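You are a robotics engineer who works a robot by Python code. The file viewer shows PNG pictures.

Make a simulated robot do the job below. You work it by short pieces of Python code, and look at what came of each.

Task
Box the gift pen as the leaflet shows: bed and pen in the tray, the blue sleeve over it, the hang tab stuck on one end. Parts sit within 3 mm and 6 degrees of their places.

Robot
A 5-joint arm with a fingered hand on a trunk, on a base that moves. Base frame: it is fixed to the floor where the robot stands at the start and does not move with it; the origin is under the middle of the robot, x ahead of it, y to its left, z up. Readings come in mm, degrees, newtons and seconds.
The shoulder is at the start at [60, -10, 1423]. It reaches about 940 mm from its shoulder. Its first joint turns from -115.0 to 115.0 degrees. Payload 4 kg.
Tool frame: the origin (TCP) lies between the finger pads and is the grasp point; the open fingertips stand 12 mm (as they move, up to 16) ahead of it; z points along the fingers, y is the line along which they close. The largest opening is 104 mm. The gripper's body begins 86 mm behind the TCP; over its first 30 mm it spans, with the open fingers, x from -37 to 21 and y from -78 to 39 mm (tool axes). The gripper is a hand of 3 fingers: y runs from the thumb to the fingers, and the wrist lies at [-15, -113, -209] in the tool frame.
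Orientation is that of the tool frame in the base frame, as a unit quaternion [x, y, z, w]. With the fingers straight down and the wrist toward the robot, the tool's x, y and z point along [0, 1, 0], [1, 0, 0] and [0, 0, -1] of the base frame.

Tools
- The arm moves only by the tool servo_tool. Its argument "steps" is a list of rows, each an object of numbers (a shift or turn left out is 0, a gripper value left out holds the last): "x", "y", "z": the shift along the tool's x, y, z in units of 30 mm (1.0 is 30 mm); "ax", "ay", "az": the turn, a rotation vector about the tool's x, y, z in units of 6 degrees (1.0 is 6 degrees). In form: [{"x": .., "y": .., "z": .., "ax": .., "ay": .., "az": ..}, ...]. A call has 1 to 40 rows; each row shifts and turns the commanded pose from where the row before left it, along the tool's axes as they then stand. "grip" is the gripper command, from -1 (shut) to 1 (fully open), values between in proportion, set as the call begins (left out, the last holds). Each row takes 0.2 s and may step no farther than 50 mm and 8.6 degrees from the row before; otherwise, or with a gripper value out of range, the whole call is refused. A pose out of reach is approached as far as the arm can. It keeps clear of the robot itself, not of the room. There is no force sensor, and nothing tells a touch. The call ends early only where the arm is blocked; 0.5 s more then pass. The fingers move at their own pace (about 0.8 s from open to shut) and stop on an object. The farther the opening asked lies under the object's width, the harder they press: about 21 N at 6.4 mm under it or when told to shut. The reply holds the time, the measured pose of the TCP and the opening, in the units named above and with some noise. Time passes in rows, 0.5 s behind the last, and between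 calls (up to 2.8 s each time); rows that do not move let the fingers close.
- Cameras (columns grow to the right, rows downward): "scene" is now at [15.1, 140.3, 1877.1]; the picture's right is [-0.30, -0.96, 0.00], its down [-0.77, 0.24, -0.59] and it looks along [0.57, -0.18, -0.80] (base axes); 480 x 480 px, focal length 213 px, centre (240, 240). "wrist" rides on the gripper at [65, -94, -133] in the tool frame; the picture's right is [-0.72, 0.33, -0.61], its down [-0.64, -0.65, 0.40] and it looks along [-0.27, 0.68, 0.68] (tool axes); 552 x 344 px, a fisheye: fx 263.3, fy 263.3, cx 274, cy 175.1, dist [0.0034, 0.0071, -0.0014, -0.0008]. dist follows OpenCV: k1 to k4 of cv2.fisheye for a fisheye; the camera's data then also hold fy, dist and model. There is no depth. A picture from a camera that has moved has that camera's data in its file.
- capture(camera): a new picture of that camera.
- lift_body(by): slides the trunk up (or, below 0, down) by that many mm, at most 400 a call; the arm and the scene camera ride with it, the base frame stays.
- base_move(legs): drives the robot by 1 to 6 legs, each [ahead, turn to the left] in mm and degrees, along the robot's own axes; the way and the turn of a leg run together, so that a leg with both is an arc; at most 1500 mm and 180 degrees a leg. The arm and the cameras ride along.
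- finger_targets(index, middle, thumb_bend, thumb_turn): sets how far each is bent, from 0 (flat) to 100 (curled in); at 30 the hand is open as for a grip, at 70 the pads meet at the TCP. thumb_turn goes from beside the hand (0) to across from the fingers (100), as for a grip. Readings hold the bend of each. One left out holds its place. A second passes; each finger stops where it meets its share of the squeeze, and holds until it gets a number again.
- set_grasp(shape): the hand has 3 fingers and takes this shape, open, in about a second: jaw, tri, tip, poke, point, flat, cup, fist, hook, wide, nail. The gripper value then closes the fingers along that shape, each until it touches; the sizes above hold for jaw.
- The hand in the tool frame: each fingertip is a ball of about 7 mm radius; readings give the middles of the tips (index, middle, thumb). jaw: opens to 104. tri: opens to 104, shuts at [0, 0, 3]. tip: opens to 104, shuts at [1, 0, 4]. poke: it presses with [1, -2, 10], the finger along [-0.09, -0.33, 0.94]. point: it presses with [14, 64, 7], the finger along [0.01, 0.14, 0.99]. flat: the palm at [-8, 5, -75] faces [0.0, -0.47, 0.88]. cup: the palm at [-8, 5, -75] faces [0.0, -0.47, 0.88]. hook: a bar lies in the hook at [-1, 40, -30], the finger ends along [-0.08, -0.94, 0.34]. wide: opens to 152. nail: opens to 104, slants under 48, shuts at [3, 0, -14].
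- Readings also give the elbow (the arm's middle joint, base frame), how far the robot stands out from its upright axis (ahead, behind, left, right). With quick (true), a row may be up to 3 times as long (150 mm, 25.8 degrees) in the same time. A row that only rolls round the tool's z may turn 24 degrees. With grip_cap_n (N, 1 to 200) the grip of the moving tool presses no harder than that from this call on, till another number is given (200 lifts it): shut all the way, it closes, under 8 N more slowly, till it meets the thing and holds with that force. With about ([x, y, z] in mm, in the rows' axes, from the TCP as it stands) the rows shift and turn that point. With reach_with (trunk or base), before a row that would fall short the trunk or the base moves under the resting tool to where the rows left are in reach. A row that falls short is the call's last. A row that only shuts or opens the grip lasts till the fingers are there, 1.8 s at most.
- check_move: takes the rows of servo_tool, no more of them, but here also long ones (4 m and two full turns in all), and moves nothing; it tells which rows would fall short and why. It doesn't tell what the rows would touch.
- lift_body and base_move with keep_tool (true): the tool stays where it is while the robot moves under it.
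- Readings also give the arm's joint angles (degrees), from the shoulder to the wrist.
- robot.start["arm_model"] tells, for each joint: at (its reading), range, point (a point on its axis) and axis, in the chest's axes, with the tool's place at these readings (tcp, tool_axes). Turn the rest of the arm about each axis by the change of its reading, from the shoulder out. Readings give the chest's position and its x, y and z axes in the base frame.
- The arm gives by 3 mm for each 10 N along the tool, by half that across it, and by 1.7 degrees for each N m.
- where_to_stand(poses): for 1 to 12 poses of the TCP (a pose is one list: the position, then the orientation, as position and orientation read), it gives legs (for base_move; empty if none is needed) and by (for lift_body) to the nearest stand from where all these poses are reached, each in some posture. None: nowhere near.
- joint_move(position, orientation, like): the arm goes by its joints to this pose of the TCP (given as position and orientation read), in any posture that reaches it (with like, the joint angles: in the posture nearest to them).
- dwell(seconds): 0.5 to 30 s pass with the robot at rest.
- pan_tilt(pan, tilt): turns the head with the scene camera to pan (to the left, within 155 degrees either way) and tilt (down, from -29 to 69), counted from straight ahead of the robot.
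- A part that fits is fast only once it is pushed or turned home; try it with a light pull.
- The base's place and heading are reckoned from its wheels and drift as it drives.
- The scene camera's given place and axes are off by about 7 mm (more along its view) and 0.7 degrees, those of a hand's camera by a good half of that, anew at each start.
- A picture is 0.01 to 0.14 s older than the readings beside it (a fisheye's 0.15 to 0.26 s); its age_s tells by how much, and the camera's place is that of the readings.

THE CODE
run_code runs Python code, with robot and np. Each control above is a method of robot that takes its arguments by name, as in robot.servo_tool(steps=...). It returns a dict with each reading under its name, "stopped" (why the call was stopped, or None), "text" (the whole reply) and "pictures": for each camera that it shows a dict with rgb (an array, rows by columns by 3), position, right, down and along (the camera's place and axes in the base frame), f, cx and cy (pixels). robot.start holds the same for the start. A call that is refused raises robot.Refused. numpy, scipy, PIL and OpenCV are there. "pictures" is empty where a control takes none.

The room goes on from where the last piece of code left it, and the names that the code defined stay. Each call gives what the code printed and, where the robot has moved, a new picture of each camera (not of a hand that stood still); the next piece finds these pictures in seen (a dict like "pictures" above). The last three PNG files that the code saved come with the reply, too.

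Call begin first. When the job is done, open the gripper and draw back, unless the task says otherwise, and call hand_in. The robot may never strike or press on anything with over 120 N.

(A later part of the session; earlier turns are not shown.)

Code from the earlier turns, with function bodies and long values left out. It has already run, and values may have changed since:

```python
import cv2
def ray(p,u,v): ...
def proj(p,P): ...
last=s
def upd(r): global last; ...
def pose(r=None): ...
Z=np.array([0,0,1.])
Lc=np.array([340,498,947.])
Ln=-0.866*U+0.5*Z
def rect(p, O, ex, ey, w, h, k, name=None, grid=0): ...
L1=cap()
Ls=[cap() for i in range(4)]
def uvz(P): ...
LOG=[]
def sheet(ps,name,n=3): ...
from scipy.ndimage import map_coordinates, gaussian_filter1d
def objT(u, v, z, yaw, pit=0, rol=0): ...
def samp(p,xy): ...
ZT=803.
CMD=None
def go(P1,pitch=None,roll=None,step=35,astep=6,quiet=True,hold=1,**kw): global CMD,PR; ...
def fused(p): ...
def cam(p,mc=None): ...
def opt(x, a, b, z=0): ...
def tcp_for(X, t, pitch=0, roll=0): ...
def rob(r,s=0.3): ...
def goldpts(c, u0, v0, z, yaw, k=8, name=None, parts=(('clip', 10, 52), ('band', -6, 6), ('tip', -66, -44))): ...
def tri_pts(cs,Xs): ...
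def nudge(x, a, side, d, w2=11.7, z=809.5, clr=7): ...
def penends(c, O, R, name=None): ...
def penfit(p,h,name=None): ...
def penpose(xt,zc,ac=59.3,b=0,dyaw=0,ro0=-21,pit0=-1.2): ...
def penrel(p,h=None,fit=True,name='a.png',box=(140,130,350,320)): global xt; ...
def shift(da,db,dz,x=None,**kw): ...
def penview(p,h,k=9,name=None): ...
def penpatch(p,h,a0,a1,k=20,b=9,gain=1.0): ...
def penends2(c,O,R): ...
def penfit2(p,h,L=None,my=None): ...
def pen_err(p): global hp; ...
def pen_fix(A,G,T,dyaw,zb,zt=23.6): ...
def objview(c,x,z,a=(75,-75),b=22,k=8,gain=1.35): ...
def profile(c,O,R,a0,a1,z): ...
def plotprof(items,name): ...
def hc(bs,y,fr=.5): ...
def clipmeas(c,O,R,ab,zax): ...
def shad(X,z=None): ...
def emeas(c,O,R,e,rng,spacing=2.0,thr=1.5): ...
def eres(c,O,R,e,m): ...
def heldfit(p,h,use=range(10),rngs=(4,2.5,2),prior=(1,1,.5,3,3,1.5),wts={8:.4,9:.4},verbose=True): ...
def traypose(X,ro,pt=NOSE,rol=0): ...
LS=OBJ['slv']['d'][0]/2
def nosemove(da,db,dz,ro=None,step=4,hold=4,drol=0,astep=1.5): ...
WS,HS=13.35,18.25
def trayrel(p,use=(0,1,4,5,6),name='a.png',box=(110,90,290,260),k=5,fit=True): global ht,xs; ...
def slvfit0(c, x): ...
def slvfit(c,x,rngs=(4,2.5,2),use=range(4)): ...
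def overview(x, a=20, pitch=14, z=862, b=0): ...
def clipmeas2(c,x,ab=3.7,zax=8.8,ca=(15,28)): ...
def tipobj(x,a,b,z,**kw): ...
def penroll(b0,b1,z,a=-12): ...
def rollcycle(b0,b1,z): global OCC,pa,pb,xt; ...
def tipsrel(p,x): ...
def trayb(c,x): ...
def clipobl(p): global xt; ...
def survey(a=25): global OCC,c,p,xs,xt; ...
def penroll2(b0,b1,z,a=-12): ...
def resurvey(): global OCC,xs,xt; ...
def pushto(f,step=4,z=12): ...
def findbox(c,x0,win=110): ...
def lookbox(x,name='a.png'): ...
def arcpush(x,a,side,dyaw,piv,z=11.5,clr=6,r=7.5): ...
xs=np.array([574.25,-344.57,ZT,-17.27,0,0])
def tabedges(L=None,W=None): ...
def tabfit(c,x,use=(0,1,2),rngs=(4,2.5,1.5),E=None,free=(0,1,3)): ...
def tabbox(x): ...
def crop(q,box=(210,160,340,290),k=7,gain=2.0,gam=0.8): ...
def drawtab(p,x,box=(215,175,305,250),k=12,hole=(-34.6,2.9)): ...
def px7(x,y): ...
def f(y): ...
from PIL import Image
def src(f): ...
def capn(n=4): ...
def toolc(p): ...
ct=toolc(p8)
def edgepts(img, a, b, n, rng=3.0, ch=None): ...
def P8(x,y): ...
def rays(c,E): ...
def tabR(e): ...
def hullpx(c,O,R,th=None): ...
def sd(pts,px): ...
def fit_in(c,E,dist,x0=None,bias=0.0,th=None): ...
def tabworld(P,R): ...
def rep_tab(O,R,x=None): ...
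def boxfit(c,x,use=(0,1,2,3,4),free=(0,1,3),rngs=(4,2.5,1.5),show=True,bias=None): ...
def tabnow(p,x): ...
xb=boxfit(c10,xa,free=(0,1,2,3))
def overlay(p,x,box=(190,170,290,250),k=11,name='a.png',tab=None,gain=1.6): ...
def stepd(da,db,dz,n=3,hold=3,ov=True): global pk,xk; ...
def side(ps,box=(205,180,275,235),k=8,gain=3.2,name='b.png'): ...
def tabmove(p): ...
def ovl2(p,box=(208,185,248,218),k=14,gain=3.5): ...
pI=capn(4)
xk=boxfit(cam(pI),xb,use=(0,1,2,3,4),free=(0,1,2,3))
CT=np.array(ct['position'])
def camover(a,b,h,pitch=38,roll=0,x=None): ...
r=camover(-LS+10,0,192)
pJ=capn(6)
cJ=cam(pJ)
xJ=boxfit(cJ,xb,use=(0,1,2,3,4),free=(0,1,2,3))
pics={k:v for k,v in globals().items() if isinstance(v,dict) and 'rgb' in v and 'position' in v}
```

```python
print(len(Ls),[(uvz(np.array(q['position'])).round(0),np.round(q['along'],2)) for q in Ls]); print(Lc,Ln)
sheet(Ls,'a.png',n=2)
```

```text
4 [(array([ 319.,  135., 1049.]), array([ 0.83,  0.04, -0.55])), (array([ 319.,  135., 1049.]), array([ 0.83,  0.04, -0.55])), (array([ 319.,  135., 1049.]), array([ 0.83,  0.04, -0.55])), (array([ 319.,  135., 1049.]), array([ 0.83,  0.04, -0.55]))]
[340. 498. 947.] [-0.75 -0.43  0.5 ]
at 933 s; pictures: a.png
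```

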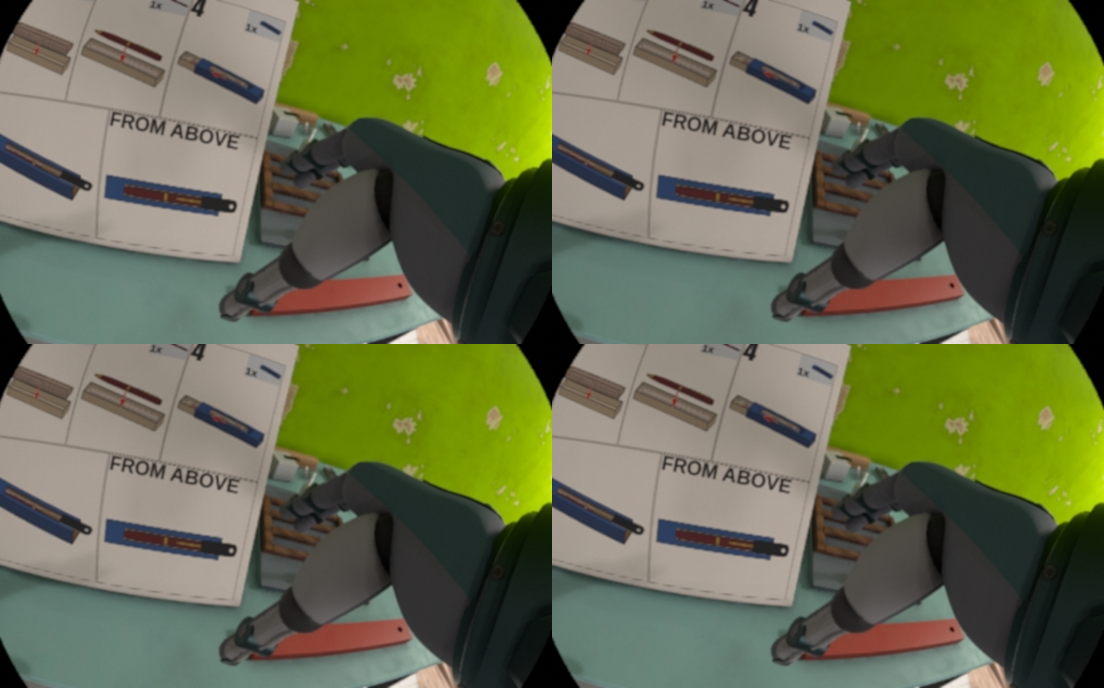

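```python
Lq=dict(Ls[0]); Lq['rgb']=np.mean([q['rgb'].astype(float) for q in Ls],0).round().astype(np.uint8)
Ln_=np.array(Ln,float)/np.linalg.norm(Ln); exl=np.cross(Z,Ln_); exl/=np.linalg.norm(exl); eyl=np.cross(exl,Ln_)
if eyl[2]>0: eyl=-eyl
def onleaf(u_,v_):
    d_=ray(Lq,u_,v_); C_=np.array(Lq['position']); return C_+d_*((Lc-C_)@Ln_)/(d_@Ln_)
A_=onleaf(105,186); B_=onleaf(220,204); print(np.linalg.norm(A_-B_),(B_-A_)@exl,(B_-A_)@eyl)
sc=np.linalg.norm(A_-B_)/134.7
iml=rect(Lq,A_-exl*8*sc-eyl*24*sc,exl,eyl,170*sc,48*sc,7/sc)
iml=np.clip(iml*1.5,0,255).astype(np.uint8)
mine=objview(cJ,xJ,HS+0.8,a=(LS+8,LS+8-170),b=24,k=7,gain=1.6)
w_=min(iml.shape[1],mine.shape[1]); Image.fromarray(np.vstack([iml[:,:w_],mine[:,:w_]])).save('a.png')
def prof(img,b0,b1,ch):
    h_=img.shape[0]/2; return (img[int(h_+b0*7):int(h_+b1*7)].astype(float)@np.array(ch)).mean(0)
def edges1(pr,thr):
    g=gaussian_filter1d(pr,3,order=1); out=[]
    for i in range(5,len(g)-5):
        if abs(g[i])>thr and abs(g[i])==np.abs(g[max(0,i-8):i+9]).max():
            w=np.clip(np.abs(g[i-5:i+6])-0.5*abs(g[i]),0,None); out.append((round(float((np.arange(i-5,i+6)*w).sum()/w.sum()/7-8),2),round(float(g[i]),1)))
    return out
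for nm,img in (('leaf',iml),('mine',mine)):
    print(nm,'rim',edges1(prof(img,9,12,(-1,0,1))+prof(img,-12,-9,(-1,0,1)),1.0))
    print(nm,'mid',edges1(prof(img,-1.5,1.5,(.33,.33,.33)),1.0))
    print(nm,'mid blue',edges1(prof(img,-4,4,(-1,0,1)),1.0))
```

```text
113.49884105219036 113.49881101597674 0.08257208951573707
cam in obj [-55.33  -0.09 190.36]
leaf rim [(0.15, 5.7), (133.85, -5.1), (159.42, -1.6)]
leaf mid [(-6.44, 2.6), (-0.16, -6.5), (21.87, -1.3), (68.84, 3.3), (72.72, -3.2), (82.99, 1.3), (111.97, -2.5), (145.41, 6.8), (150.42, -7.5), (154.01, 8.5), (160.58, -1.3)]
leaf mid blue [(0.3, 3.3), (22.27, -3.9), (68.72, -1.7), (72.86, 1.6), (111.57, 2.1)]
mine rim [(0.71, 4.0), (103.7, 1.0), (124.24, -1.3), (134.7, -6.1)]
mine mid [(23.73, -3.7), (70.6, 3.0), (75.19, -4.4), (83.98, 3.2), (109.65, -2.5), (142.4, 2.4), (147.44, -3.3), (151.14, 4.8), (155.69, 1.0), (159.44, 2.9)]
mine mid blue [(0.7, 2.2), (23.58, -3.5), (27.82, -1.1), (70.87, -2.4), (75.17, 2.6), (83.87, -2.1), (87.78, -1.0), (106.85, 1.4), (109.55, 3.2), (147.72, -1.2)]
at 933 s; pictures: a.png
```

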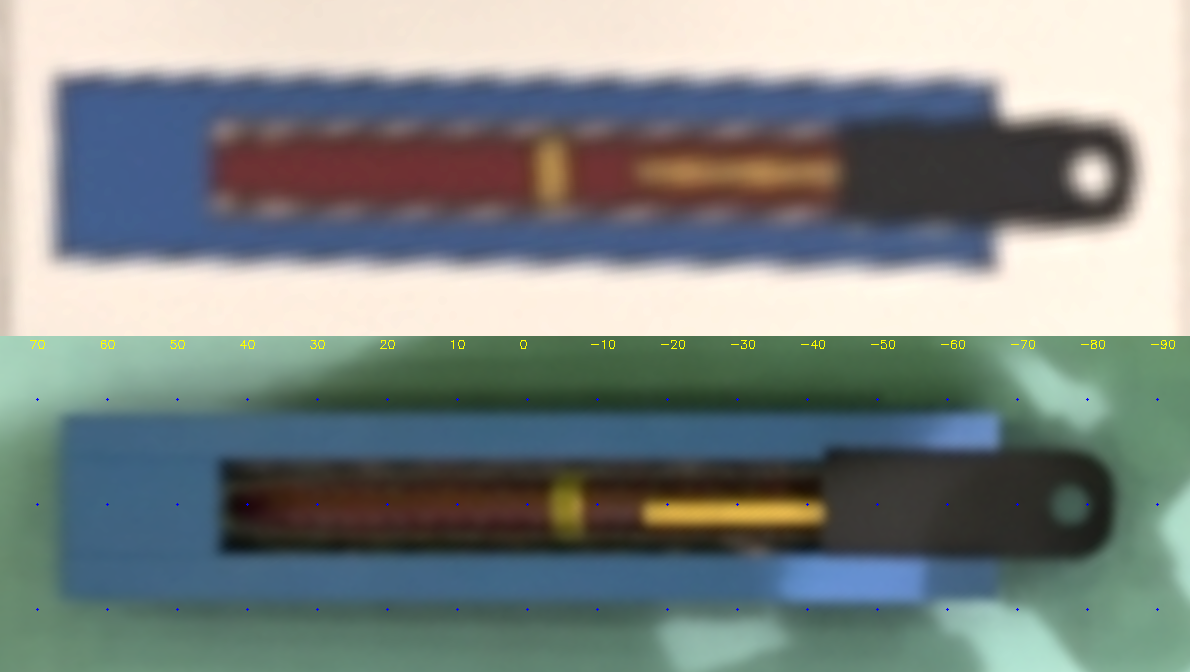

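```python
r=shift(0,0,20,x=xs,step=12,hold=0)
r=upd(robot.set_grasp(shape='tip'))
r=go(CMD[0],PR[0],PR[1],hold=4,grip=0.15); print(r['bend'],r['fingertips'],r['finger_gap'])
TI=np.array(r['fingertips'][0],float)
r=go(tcp_for(opt(xs,-LS-20,0,HS+45),TI,10,0),10,0,step=14,astep=4,hold=0)
r=go(tcp_for(opt(xs,-32,0,HS+30),TI,10,0),10,0,step=14,astep=4,hold=0)
r=go(tcp_for(opt(xs,-32,0,HS+7+5),TI,10,0),10,0,step=6,astep=4,hold=4)
def tipstate(n=4,name='a.png',box=(200,130,330,240),k=8):
    global pk,xk
    pk=capn(n); c_=cam(pk); xk=boxfit(c_,xb,use=(0,1,4,5),free=(0,1,3),show=False)
    Pf,Rf=fused(pk); Ob,Rb=objT(*xk); F_=np.array(last['fingertips'][0])
    t1=Rb.T@(Pf+Rf@TI-Ob)*[1,-1,1]; Pr,Rr=pose(); zb=(Pr+Rr@F_)[2]-7-ZT-HS
    print('box',xk[:4].round(1),'tip a,b',t1[:2].round(1),'ball bottom over sleeve (reading)',round(zb,2),'fused',round((Pf+Rf@TI)[2]-7-ZT-HS,2),F_)
    overlay(pk,xk,name=name,gain=1.8,box=box,k=k,tab=False)
tipstate()
```

```text
[46.0, 93.0, 47.0, 100.0] [[-0.2, 37.8, 4.1], [-9.2, -4.4, -47.1], [-0.2, -38.2, 2.7]] 60.7
box [ 574.1 -344.2  798.9  -17.2] tip a,b [-31.    0.6] ball bottom over sleeve (reading) 2.96 fused 2.92 [-0.2 37.8  4.1]
at 942 s; pictures: scene, wrist, a.png
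```

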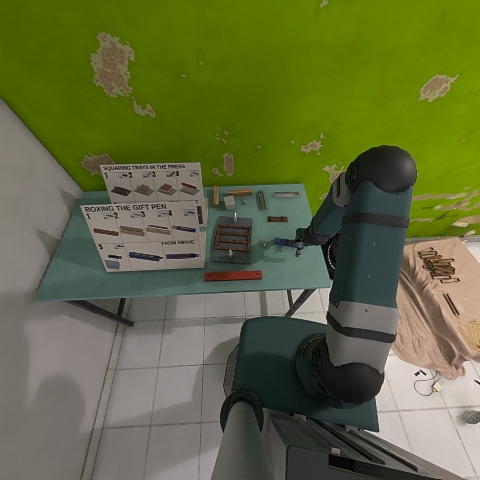

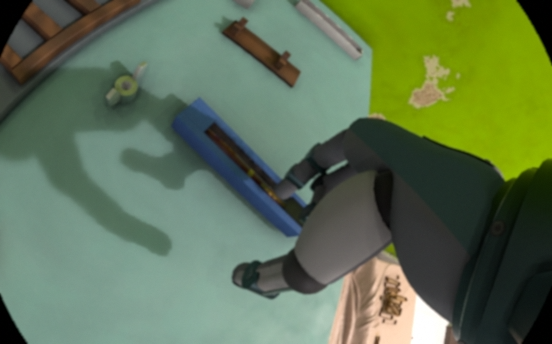

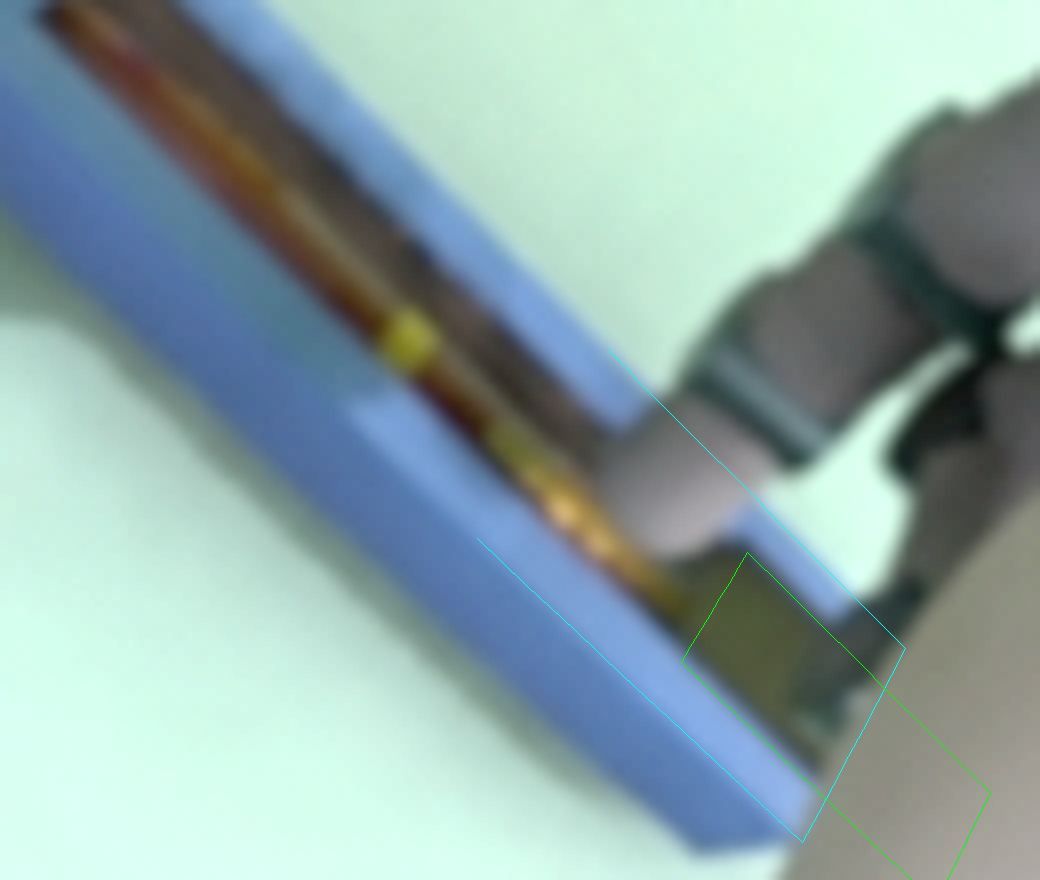

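```python
r=shift(0,0,22,x=xs,step=10,hold=0)
TI=np.array(last['fingertips'][2],float); print(TI)
r=go(tcp_for(opt(xs,-32,0,HS+7+22),TI,3,0),3,0,step=14,astep=4,hold=0)
r=go(tcp_for(opt(xs,-32,0,HS+7+5),TI,3,0),3,0,step=6,astep=4,hold=4)
def tipstate(n=4,name='a.png',box=(190,225,320,335),k=8):
    global pk,xk
    pk=capn(n); c_=cam(pk); xk=boxfit(c_,xb,use=(0,1,3,4,5),free=(0,1,2,3),show=True)
    Pf,Rf=fused(pk); Ob,Rb=objT(*xk); F_=np.array(last['fingertips'][2])
    t1=Rb.T@(Pf+Rf@TI-Ob)*[1,-1,1]; Pr,Rr=pose(); zb=(Pr+Rr@F_)[2]-7-ZT-HS
    print('tip a,b',t1[:2].round(1),'ball bottom over sleeve (reading)',round(zb,2),'vision',round(t1[2]-7-HS,2),F_)
    overlay(pk,xk,name=name,gain=1.8,box=box,k=k,tab=False)
tipstate()
```

```text
[ -0.2 -38.2   2.7]
box [ 573.62 -344.22  799.7   -17.43    0.      0.  ] {0: (110, 0.09), 1: (90, -0.28), 2: (4, -0.13), 3: (4, 0.04), 4: (23, 0.04), 5: (58, 0.53), 6: (2, -0.49)}
tip a,b [-30.    1.5] ball bottom over sleeve (reading) 3.63 vision 3.77 [ -0.2 -38.2   2.7]
at 946 s; pictures: scene, wrist, a.png
```

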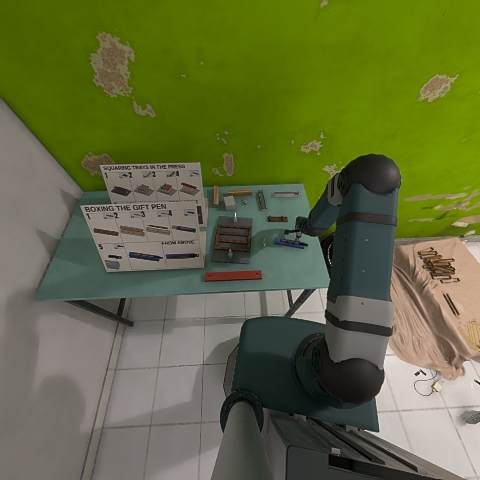

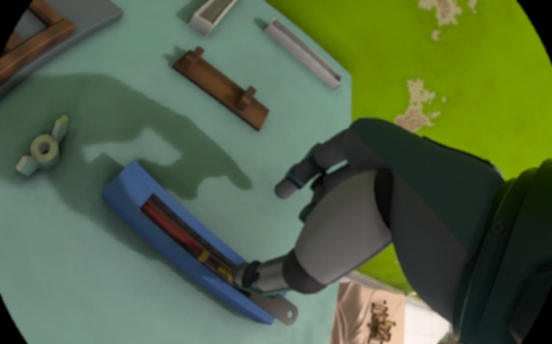

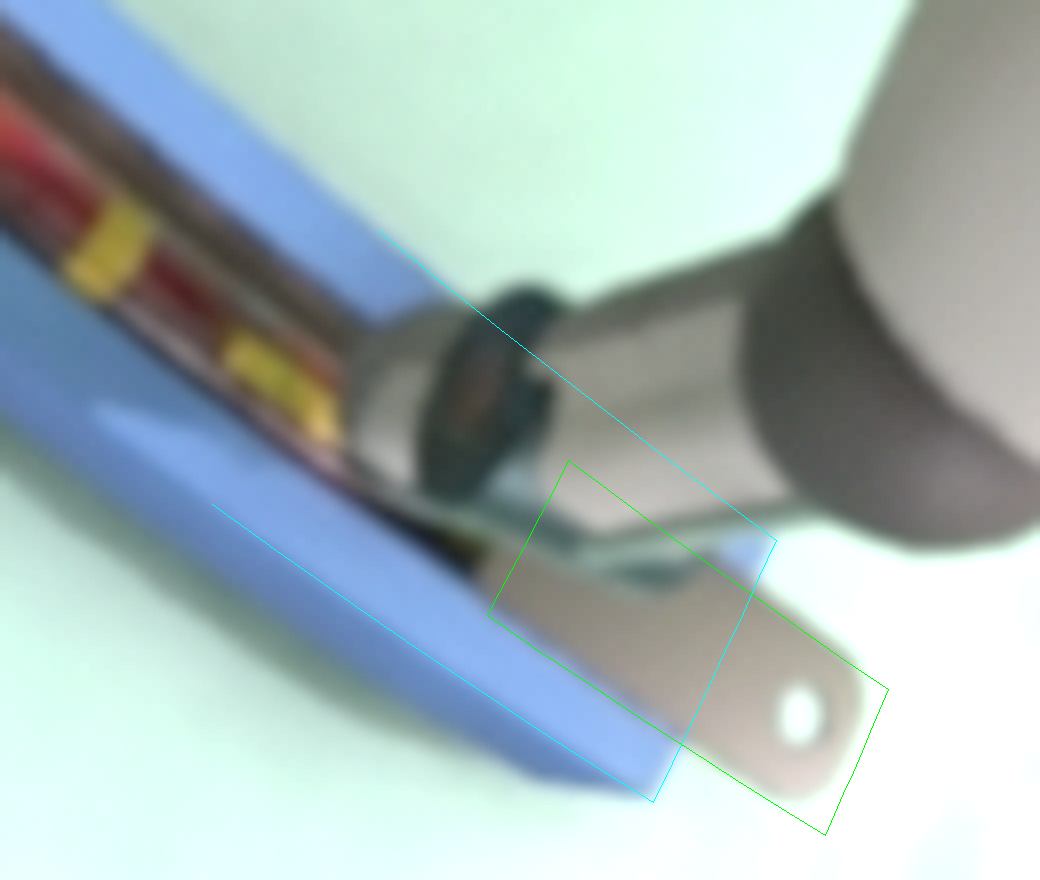

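```python
from scipy import ndimage as ndi
def holepos(p,x,guess=(-78.5,0),z=None,bright=True):
    z=HS+0.5 if z is None else z
    c_=cam(p); k=8; O_,R_=objT(*x)
    A_,B_=np.meshgrid(np.arange(guess[0]+7,guess[0]-7,-1/k),np.arange(guess[1]+7,guess[1]-7,-1/k))
    g=samp(c_,proj(c_,O_+np.stack([A_,-B_,0*A_+z],-1)@R_.T)).astype(float)[...,1]
    rr=np.hypot(A_-guess[0],B_-guess[1])
    hi=g[rr<3.5].max(); lo=np.percentile(g[rr<6],20); lab,n=ndi.label(g>(hi+lo)/2)
    j=np.argmax(np.where(rr<3.5,g,-1)); m=lab==lab.ravel()[j]
    return round(float(-LS-A_[m].mean()),2),round(float(B_[m].mean()),2),round(float(np.sqrt(m.sum()/np.pi)/k),2)
print('from above',holepos(pJ,xJ),'now',holepos(pk,xk))
def pushstep(da,db,dz,n=3):
    r=shift(da,db,dz,x=xs,step=2,hold=3)
    global pk,xk
    pk=capn(n); c_=cam(pk); xk=boxfit(c_,xk,use=(0,1,3,4,5),free=(0,1,2,3),show=False,rngs=(3,2,1.5))
    Pf,Rf=fused(pk); Ob,Rb=objT(*xk); F_=np.array(last['fingertips'][2])
    t1=Rb.T@(Pf+Rf@TI-Ob)*[1,-1,1]; Pr,Rr=pose(); zb=(Pr+Rr@F_)[2]-7-ZT-HS
    h=holepos(pk,xk,guess=(-LS-pushstep.h,0)); pushstep.h=h[0]
    print('box',xk[:4].round(1),'tip',t1[:2].round(1),'zb',round(zb,2),round(t1[2]-7-HS,2),'hole beyond end, b, r',h,F_)
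    return h
pushstep.h=10.2
pushstep(-2,-1.2,-2.2); pushstep(-1.5,0,-1.3)
overlay(pk,xk,gain=1.5,box=(190,225,320,335),k=8,tab=False)
```

```text
from above (10.09, -0.07, 2.66) now (9.96, 0.43, 2.2)
box [ 574.2 -344.2  799.1  -17.4] tip [-32.6  -0.2] zb 0.79 1.65 hole beyond end, b, r (10.03, 0.47, 2.3) [ -0.2 -38.2   2.7]
box [ 573.6 -344.1  798.8  -17.3] tip [-33.5   0.3] zb -1.62 0.17 hole beyond end, b, r (10.16, 0.44, 2.33) [ -0.2 -38.2   2.7]
at 948 s; pictures: scene, wrist, a.png
```

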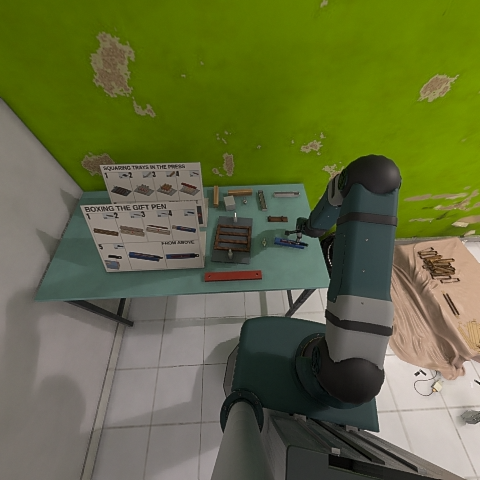

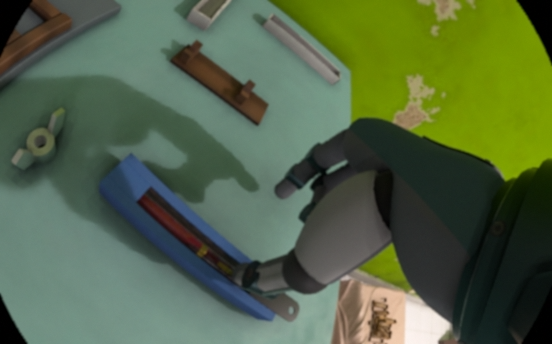

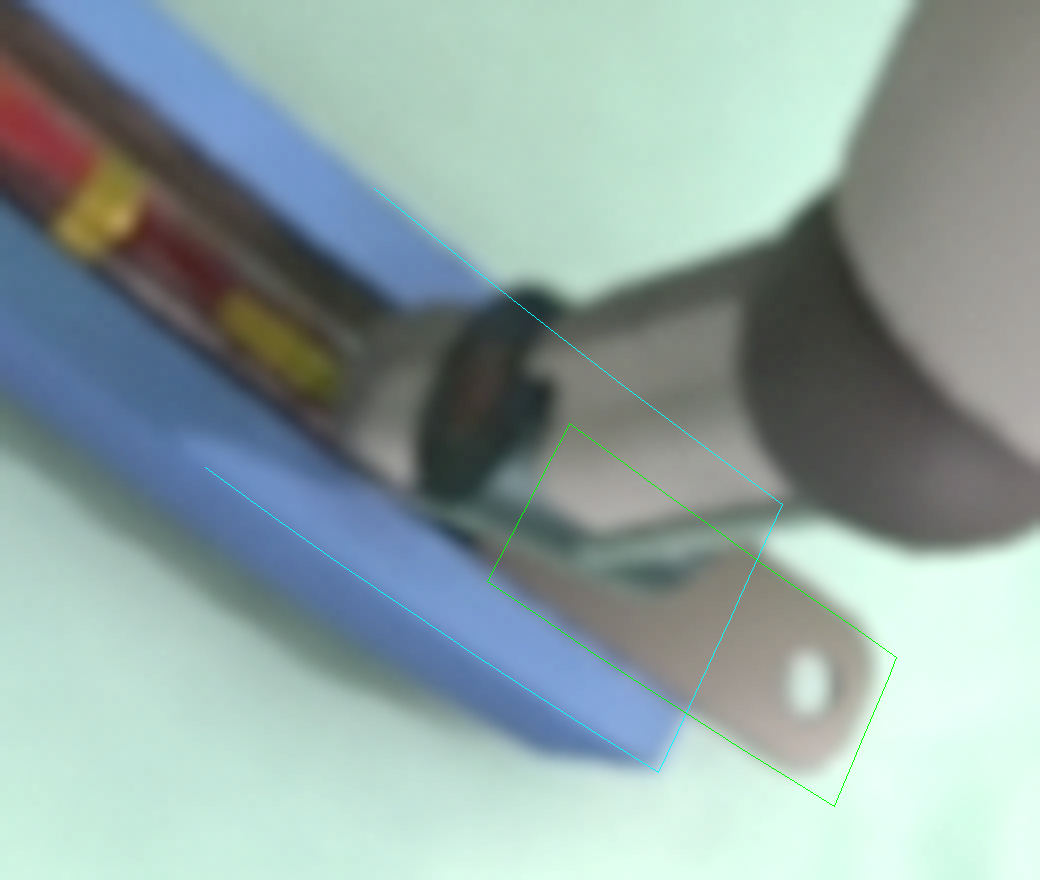

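```python
for i in range(12):
    h=pushstep(-1.0 if pushstep.h<11.0 else -0.7,0,0)
    if h[0]>12.5 or abs(h[1])>1.8 or h[2]<1.6: break
overlay(pk,xk,gain=1.5,box=(190,225,320,335),k=8,tab=False)
```

```text
box [ 574.1 -343.9  799.6  -17.3] tip [-34.5   0.4] zb 1.23 1.08 hole beyond end, b, r (10.14, 0.39, 2.32) [ -0.2 -38.2   2.7]
box [ 574.3 -344.4  799.3  -17.4] tip [-35.4   0.7] zb 0.63 0.94 hole beyond end, b, r (10.1, 0.36, 2.27) [ -0.2 -38.2   2.7]
box [ 573.9 -344.   799.4  -17.3] tip [-36.5  -0.1] zb -0.21 0.85 hole beyond end, b, r (10.24, 0.35, 2.32) [ -0.2 -38.2   2.7]
box [ 574.6 -344.2  799.2  -17.3] tip [-37.4   0.2] zb 0.89 0.8 hole beyond end, b, r (10.21, 0.45, 2.31) [ -0.2 -38.2   2.7]
box [ 573.9 -344.1  799.3  -17.3] tip [-38.6   0.1] zb 0.27 0.53 hole beyond end, b, r (10.33, 0.43, 2.37) [ -0.2 -38.2   2.7]
box [ 574.5 -343.6  799.2  -17.3] tip [-39.4  -0.6] zb -0.03 0.5 hole beyond end, b, r (11.3, 0.75, 2.39) [ -0.2 -38.2   2.7]
box [ 574.2 -344.3  799.4  -17.3] tip [-40.   -0.1] zb 0.57 0.31 hole beyond end, b, r (11.84, 0.75, 2.29) [ -0.2 -38.2   2.7]
box [ 574.3 -344.2  799.6  -17.3] tip [-40.9   0.2] zb -0.37 0.08 hole beyond end, b, r (12.69, 0.95, 2.28) [ -0.2 -38.2   2.7]
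at 955 s; pictures: scene, wrist, a.png
```

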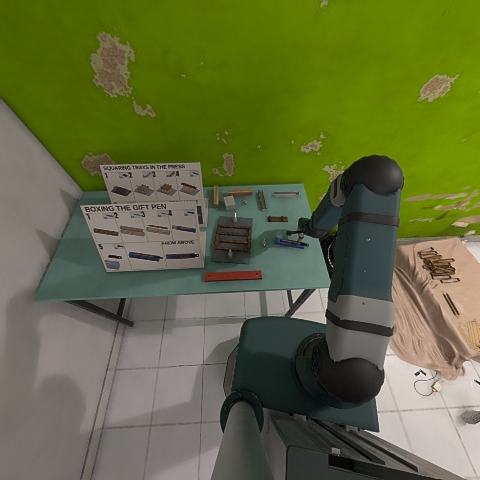

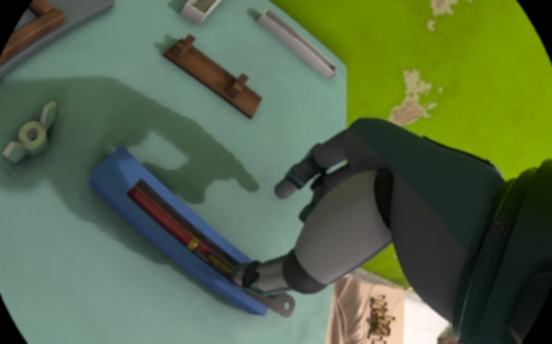

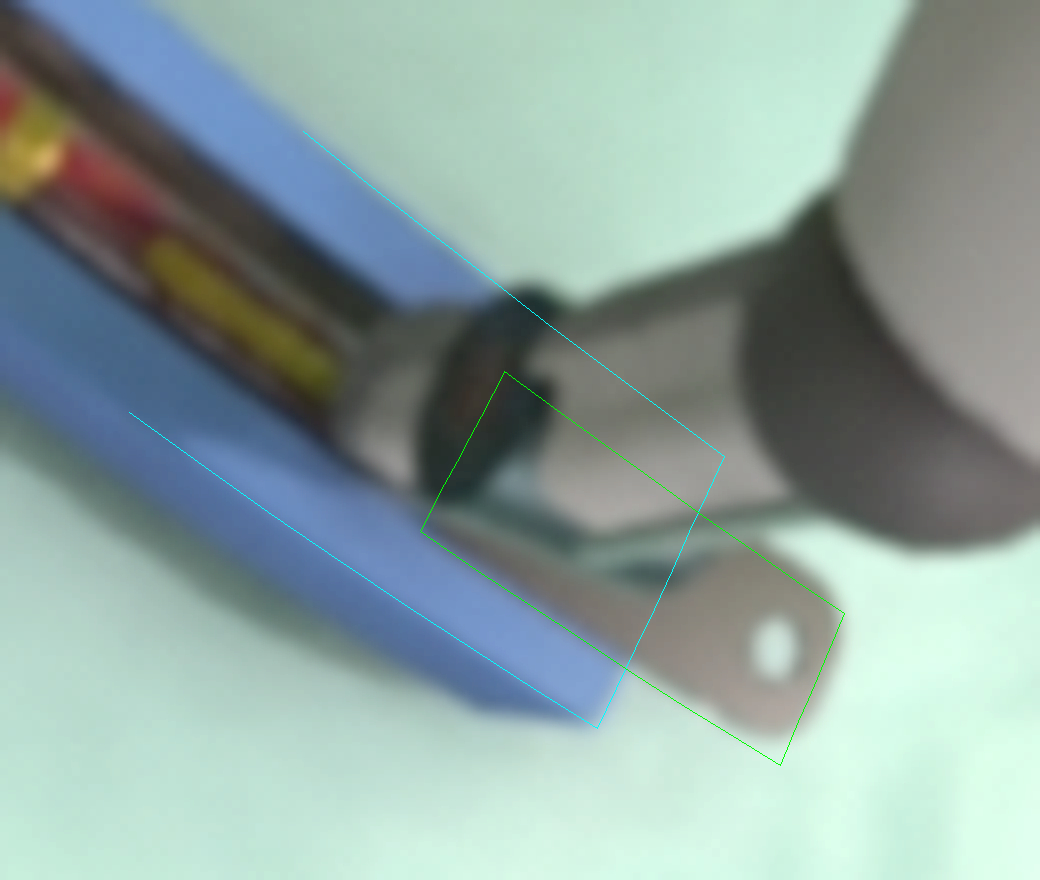

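```python
r=shift(2,0,1.5,x=xs,step=2,hold=1)
r=shift(0,0,5,x=xs,step=3,hold=1)
pushstep.h=12.7
def tipstep(da,db,dz,n=3,hold=3):
    global pk,xk
    r=shift(da,db,dz,x=xs,step=3,hold=hold)
    pk=capn(n); c_=cam(pk); xk=boxfit(c_,xk,use=(0,1,4,5),free=(0,1,3),show=False,rngs=(3,2,1.5))
    Pf,Rf=fused(pk); Ob,Rb=objT(*xk); F_=np.array(last['fingertips'][2]); t1=Rb.T@(Pf+Rf@TI-Ob)*[1,-1,1]
    cz=(CMD[0]+CMD[1]@TI)[2]-7-ZT-HS
    print(r['stopped'],'box',xk[:4].round(1),'tip from end',round(t1[0]+LS,1),'b',round(t1[1],1),'z fused',round((Pf+Rf@TI)[2]-7-ZT-HS,2),'cmd',round(cz,2),F_)
tipstep(-16.5,0,0); tipstep(0,0,-3)
overlay(pk,xk,gain=1.5,box=(190,225,320,335),k=8,tab=False)
```

```text
None box [ 573.7 -345.   799.6  -17.3] tip from end 13.6 b 0.1 z fused 5.8 cmd 8.0 [ -0.2 -38.2   2.7]
None box [ 574.2 -344.1  799.6  -17.2] tip from end 13.7 b 0.0 z fused 3.48 cmd 5.0 [ -0.2 -38.2   2.7]
at 959 s; pictures: scene, wrist, a.png
```

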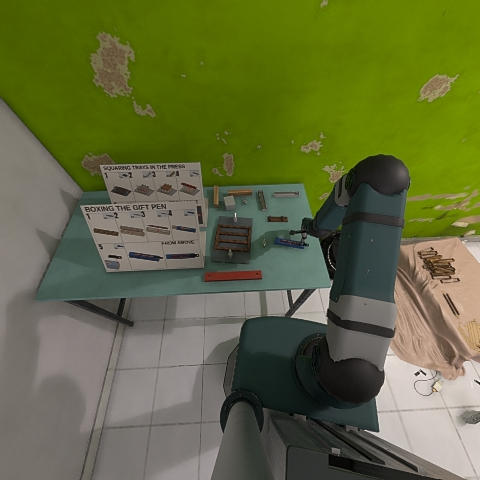

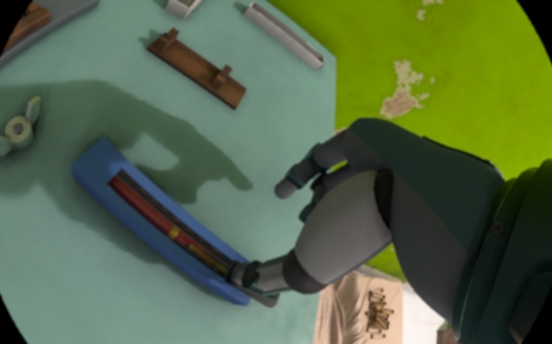

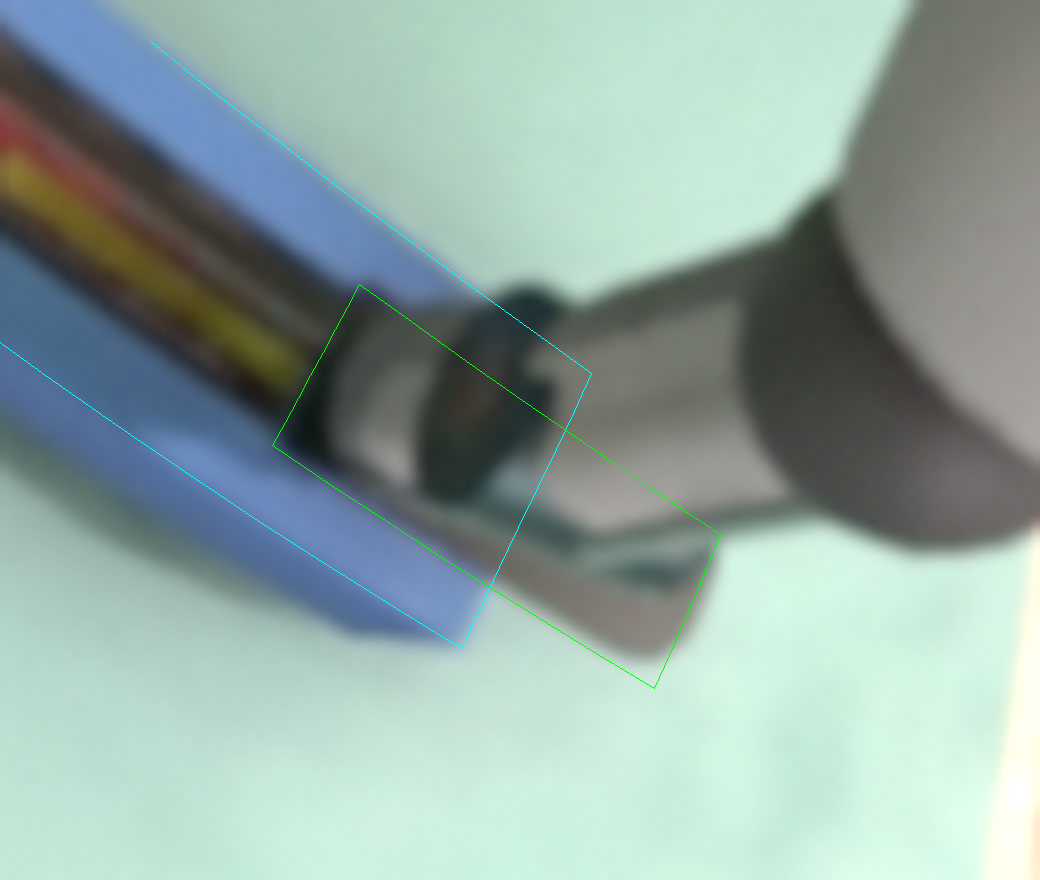

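```python
tipstep(-2,0,-0.8); ims=[]
for dz in (-1.5,-1.5,-1.5,-1.5):
    tipstep(0,0,dz); ims.append(pk)
r=upd(robot.dwell(seconds=3)); print(r['bend'],r['fingertips'])
side(ims,box=(205,245,300,320),k=6,gain=1.6,name='b.png')
overlay(pk,xk,gain=1.5,box=(190,225,320,335),k=8,tab=False)
```

```text
None box [ 573.9 -344.4  799.6  -17.3] tip from end 11.6 b 0.2 z fused 3.11 cmd 4.2 [ -0.2 -38.2   2.7]
None box [ 573.8 -344.7  799.6  -17.3] tip from end 11.7 b 0.3 z fused 2.29 cmd 2.7 [ -0.2 -38.2   2.7]
None box [ 573.7 -344.8  799.6  -17.4] tip from end 12.2 b -0.1 z fused 1.9 cmd 1.2 [ -0.2 -38.2   2.7]
None box [ 574.  -344.3  799.6  -17.4] tip from end 12.5 b 0.3 z fused 1.86 cmd -0.3 [ -1.1 -38.1   2.9]
None box [ 573.9 -344.7  799.6  -17.4] tip from end 12.1 b 0.5 z fused 1.62 cmd -1.8 [ -0.7 -37.9   2.3]
[46.0, 93.0, 47.0, 100.0] [[-0.2, 37.8, 4.1], [-9.2, -4.4, -47.1], [-0.7, -37.9, 2.3]]
at 967 s; pictures: scene, wrist, b.png, a.png
```

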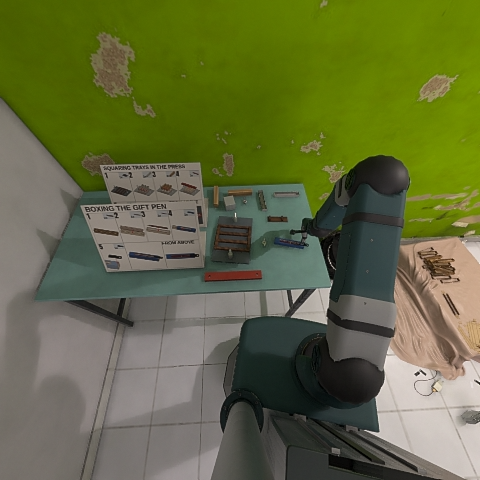

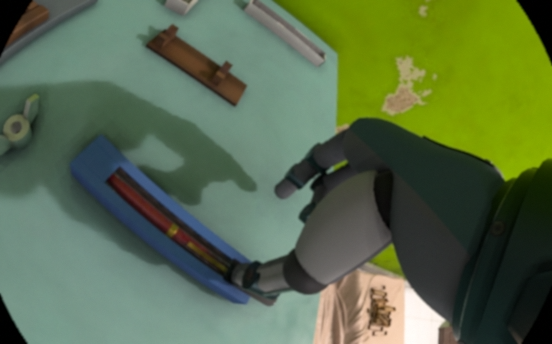

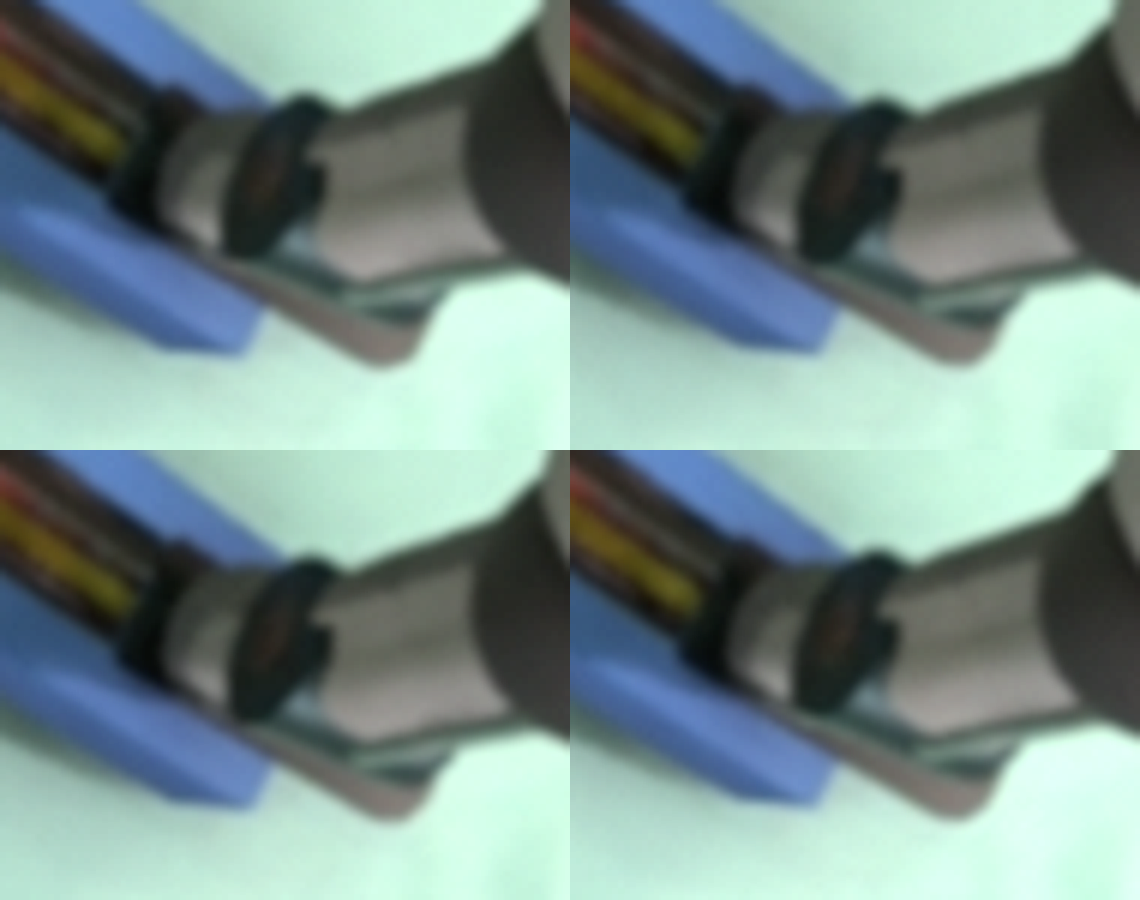

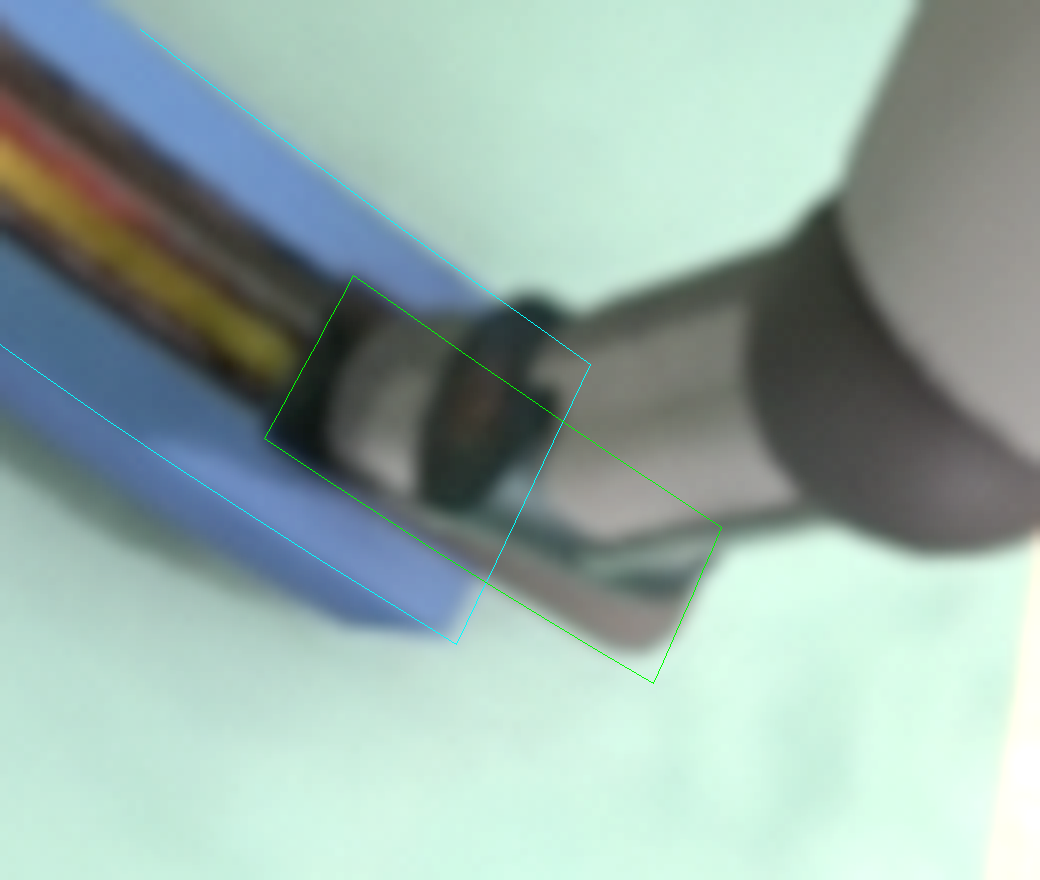

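```python
r=shift(0,0,6,x=xs,step=1.5,hold=1)
r=shift(0,0,10,x=xs,step=5,hold=1)
r=shift(-44,0,0,x=xs,step=10,hold=1)
pushstep.h=12.7
def teststep(da,db,dz,n=3):
    global pk,xk
    r=shift(da,db,dz,x=xs,step=3,hold=3)
    pk=capn(n); c_=cam(pk); xk=boxfit(c_,xk,use=(0,1,2,3,4,5),free=(0,1,2,3),show=False,rngs=(4,2,1.5))
    Pf,Rf=fused(pk); Ob,Rb=objT(*xk); t1=Rb.T@(Pf+Rf@TI-Ob)*[1,-1,1]
    h=holepos(pk,xk,guess=(-LS-pushstep.h,0))
    print(r['stopped'],'box',xk[:4].round(1),'tip beyond end',round(-t1[0]-LS,1),'b',round(t1[1],1),'centre z',round(t1[2]-HS,1),'hole',h)
    return h
teststep(0,0,-10); teststep(0,0,-8)
overlay(pk,xk,gain=1.5,box=(150,195,280,305),k=8,tab=False)
```

```text
None box [ 574.  -344.4  799.   -17.4] tip beyond end 29.4 b -0.3 centre z 9.3 hole (12.05, 2.28, 2.84)
None box [ 574.4 -344.3  799.4  -17.4] tip beyond end 29.0 b -0.0 centre z 2.1 hole (11.98, 2.28, 2.82)
at 975 s; pictures: scene, wrist, a.png
```

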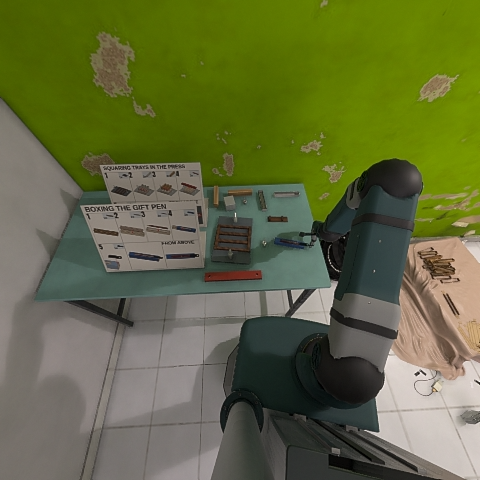

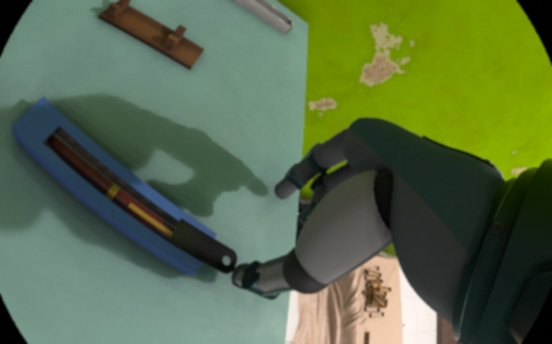

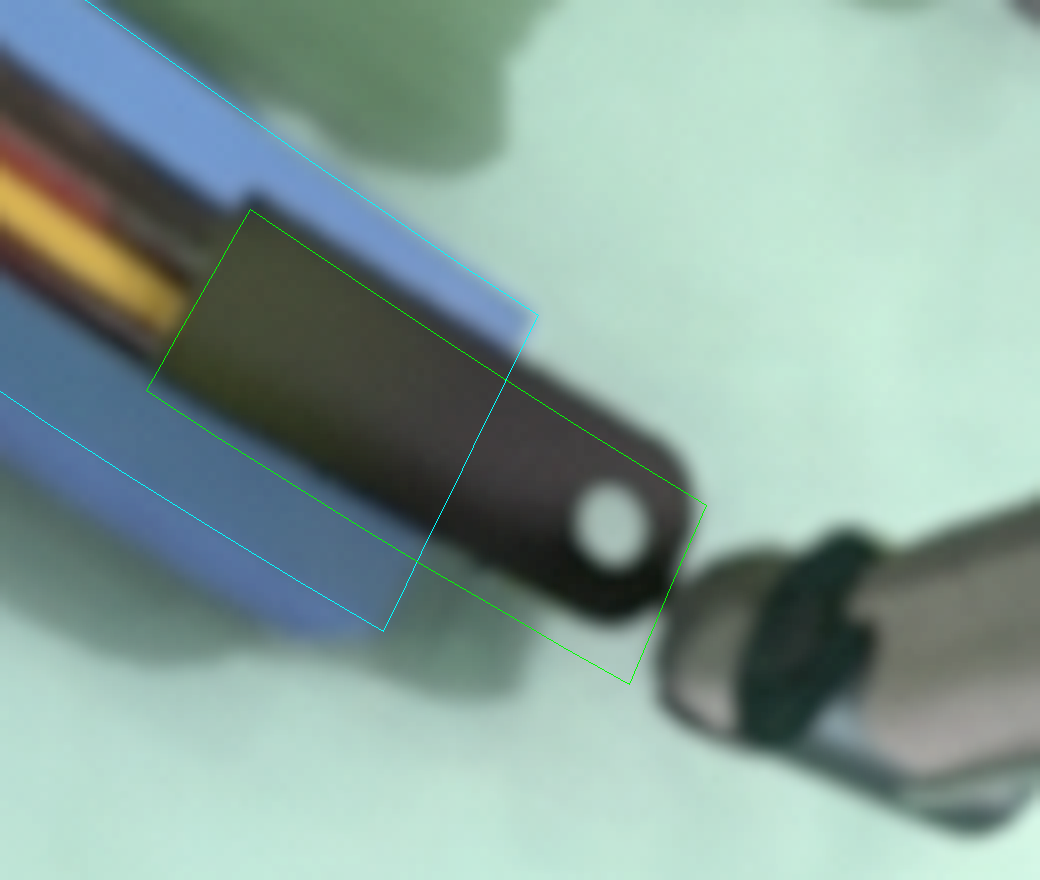

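```python
rows_=[]
for q in [LOG[i] for i in range(len(LOG)) if 'reading' in LOG[i] and 954<LOG[i]['reading']['t']<960.2][::3]+ims+[pk]:
    c_=cam(q); x_=boxfit(c_,xk,use=(0,1,3,4,5),free=(0,1,2,3),show=False)
    import io,contextlib
    with contextlib.redirect_stdout(io.StringIO()):
        v_=objview(c_,x_,HS+0.7,a=(-35,-95),b=16,k=6,gain=1.8)
    for bb in (-7.65,7.65): cv2.line(v_,(0,int((16-bb)*6)),(360,int((16-bb)*6)),(0,255,0),1)
    cv2.putText(v_,str(q['reading']['t']),(5,185),0,0.5,(255,0,0),1)
    rows_.append(v_)
while len(rows_)%3: rows_.append(rows_[0]*0)
Image.fromarray(np.vstack([np.hstack(rows_[i:i+3]) for i in range(0,len(rows_),3)])).save('a.png')
```

```text
at 975 s; pictures: a.png
```

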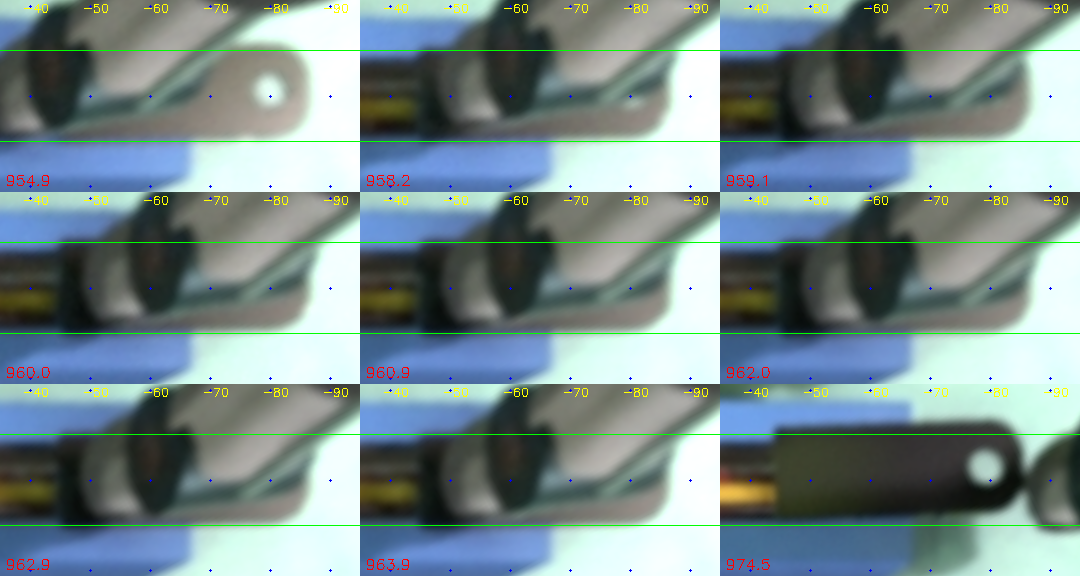

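```python
q=L1
print([ (round(z_['reading']['t']) if 'reading' in z_ else None,uvz(np.array(z_['position'])).round(0)) for z_ in LOG[:14]])
def leafrect(q,k=3,w=400,h=290):
    return np.clip(rect(q,Lc-exl*w/2-eyl*h/2,exl,eyl,w,h,k)*1.4,0,255).astype(np.uint8)
Image.fromarray(leafrect(L1)).save('a.png')
cands=[z_ for z_ in LOG[:14] if uvz(np.array(z_['position']))[1]>100]
sheet(cands[:6],'b.png',n=2)
```

```text
[(46, array([ 481., -225., 1061.])), (48, array([ 453., -217., 1061.])), (50, array([ 344., -160., 1078.])), (54, array([ 395., -235., 1037.])), (57, array([ 506., -216., 1114.])), (59, array([ 399., -232., 1103.])), (62, array([ 545., -225., 1139.])), (65, array([ 414., -257., 1139.])), (67, array([ 419., -322., 1044.])), (69, array([ 366., -292.,  976.])), (71, array([ 422., -330.,  986.])), (73, array([ 562., -384., 1058.])), (76, array([ 526., -349.,  996.])), (79, array([ 435., -324., 1038.]))]
Traceback (most recent call last):
  File "code224", line 7, in <module>
    sheet(cands[:6],'b.png',n=2)
    ~~~~~^^^^^^^^^^^^^^^^^^^^^^^
  File "code16", line 22, in sheet
    Image.fromarray(np.vstack([np.hstack(ims[i:i+n]) for i in range(0,len(ims),n)])).save(name)
                    ~~~~~~~~~^^^^^^^^^^^^^^^^^^^^^^^^^^^^^^^^^^^^^^^^^^^^^^^^^^^^^^
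ValueError: need at least one array to concatenate
at 975 s; pictures: a.png
```

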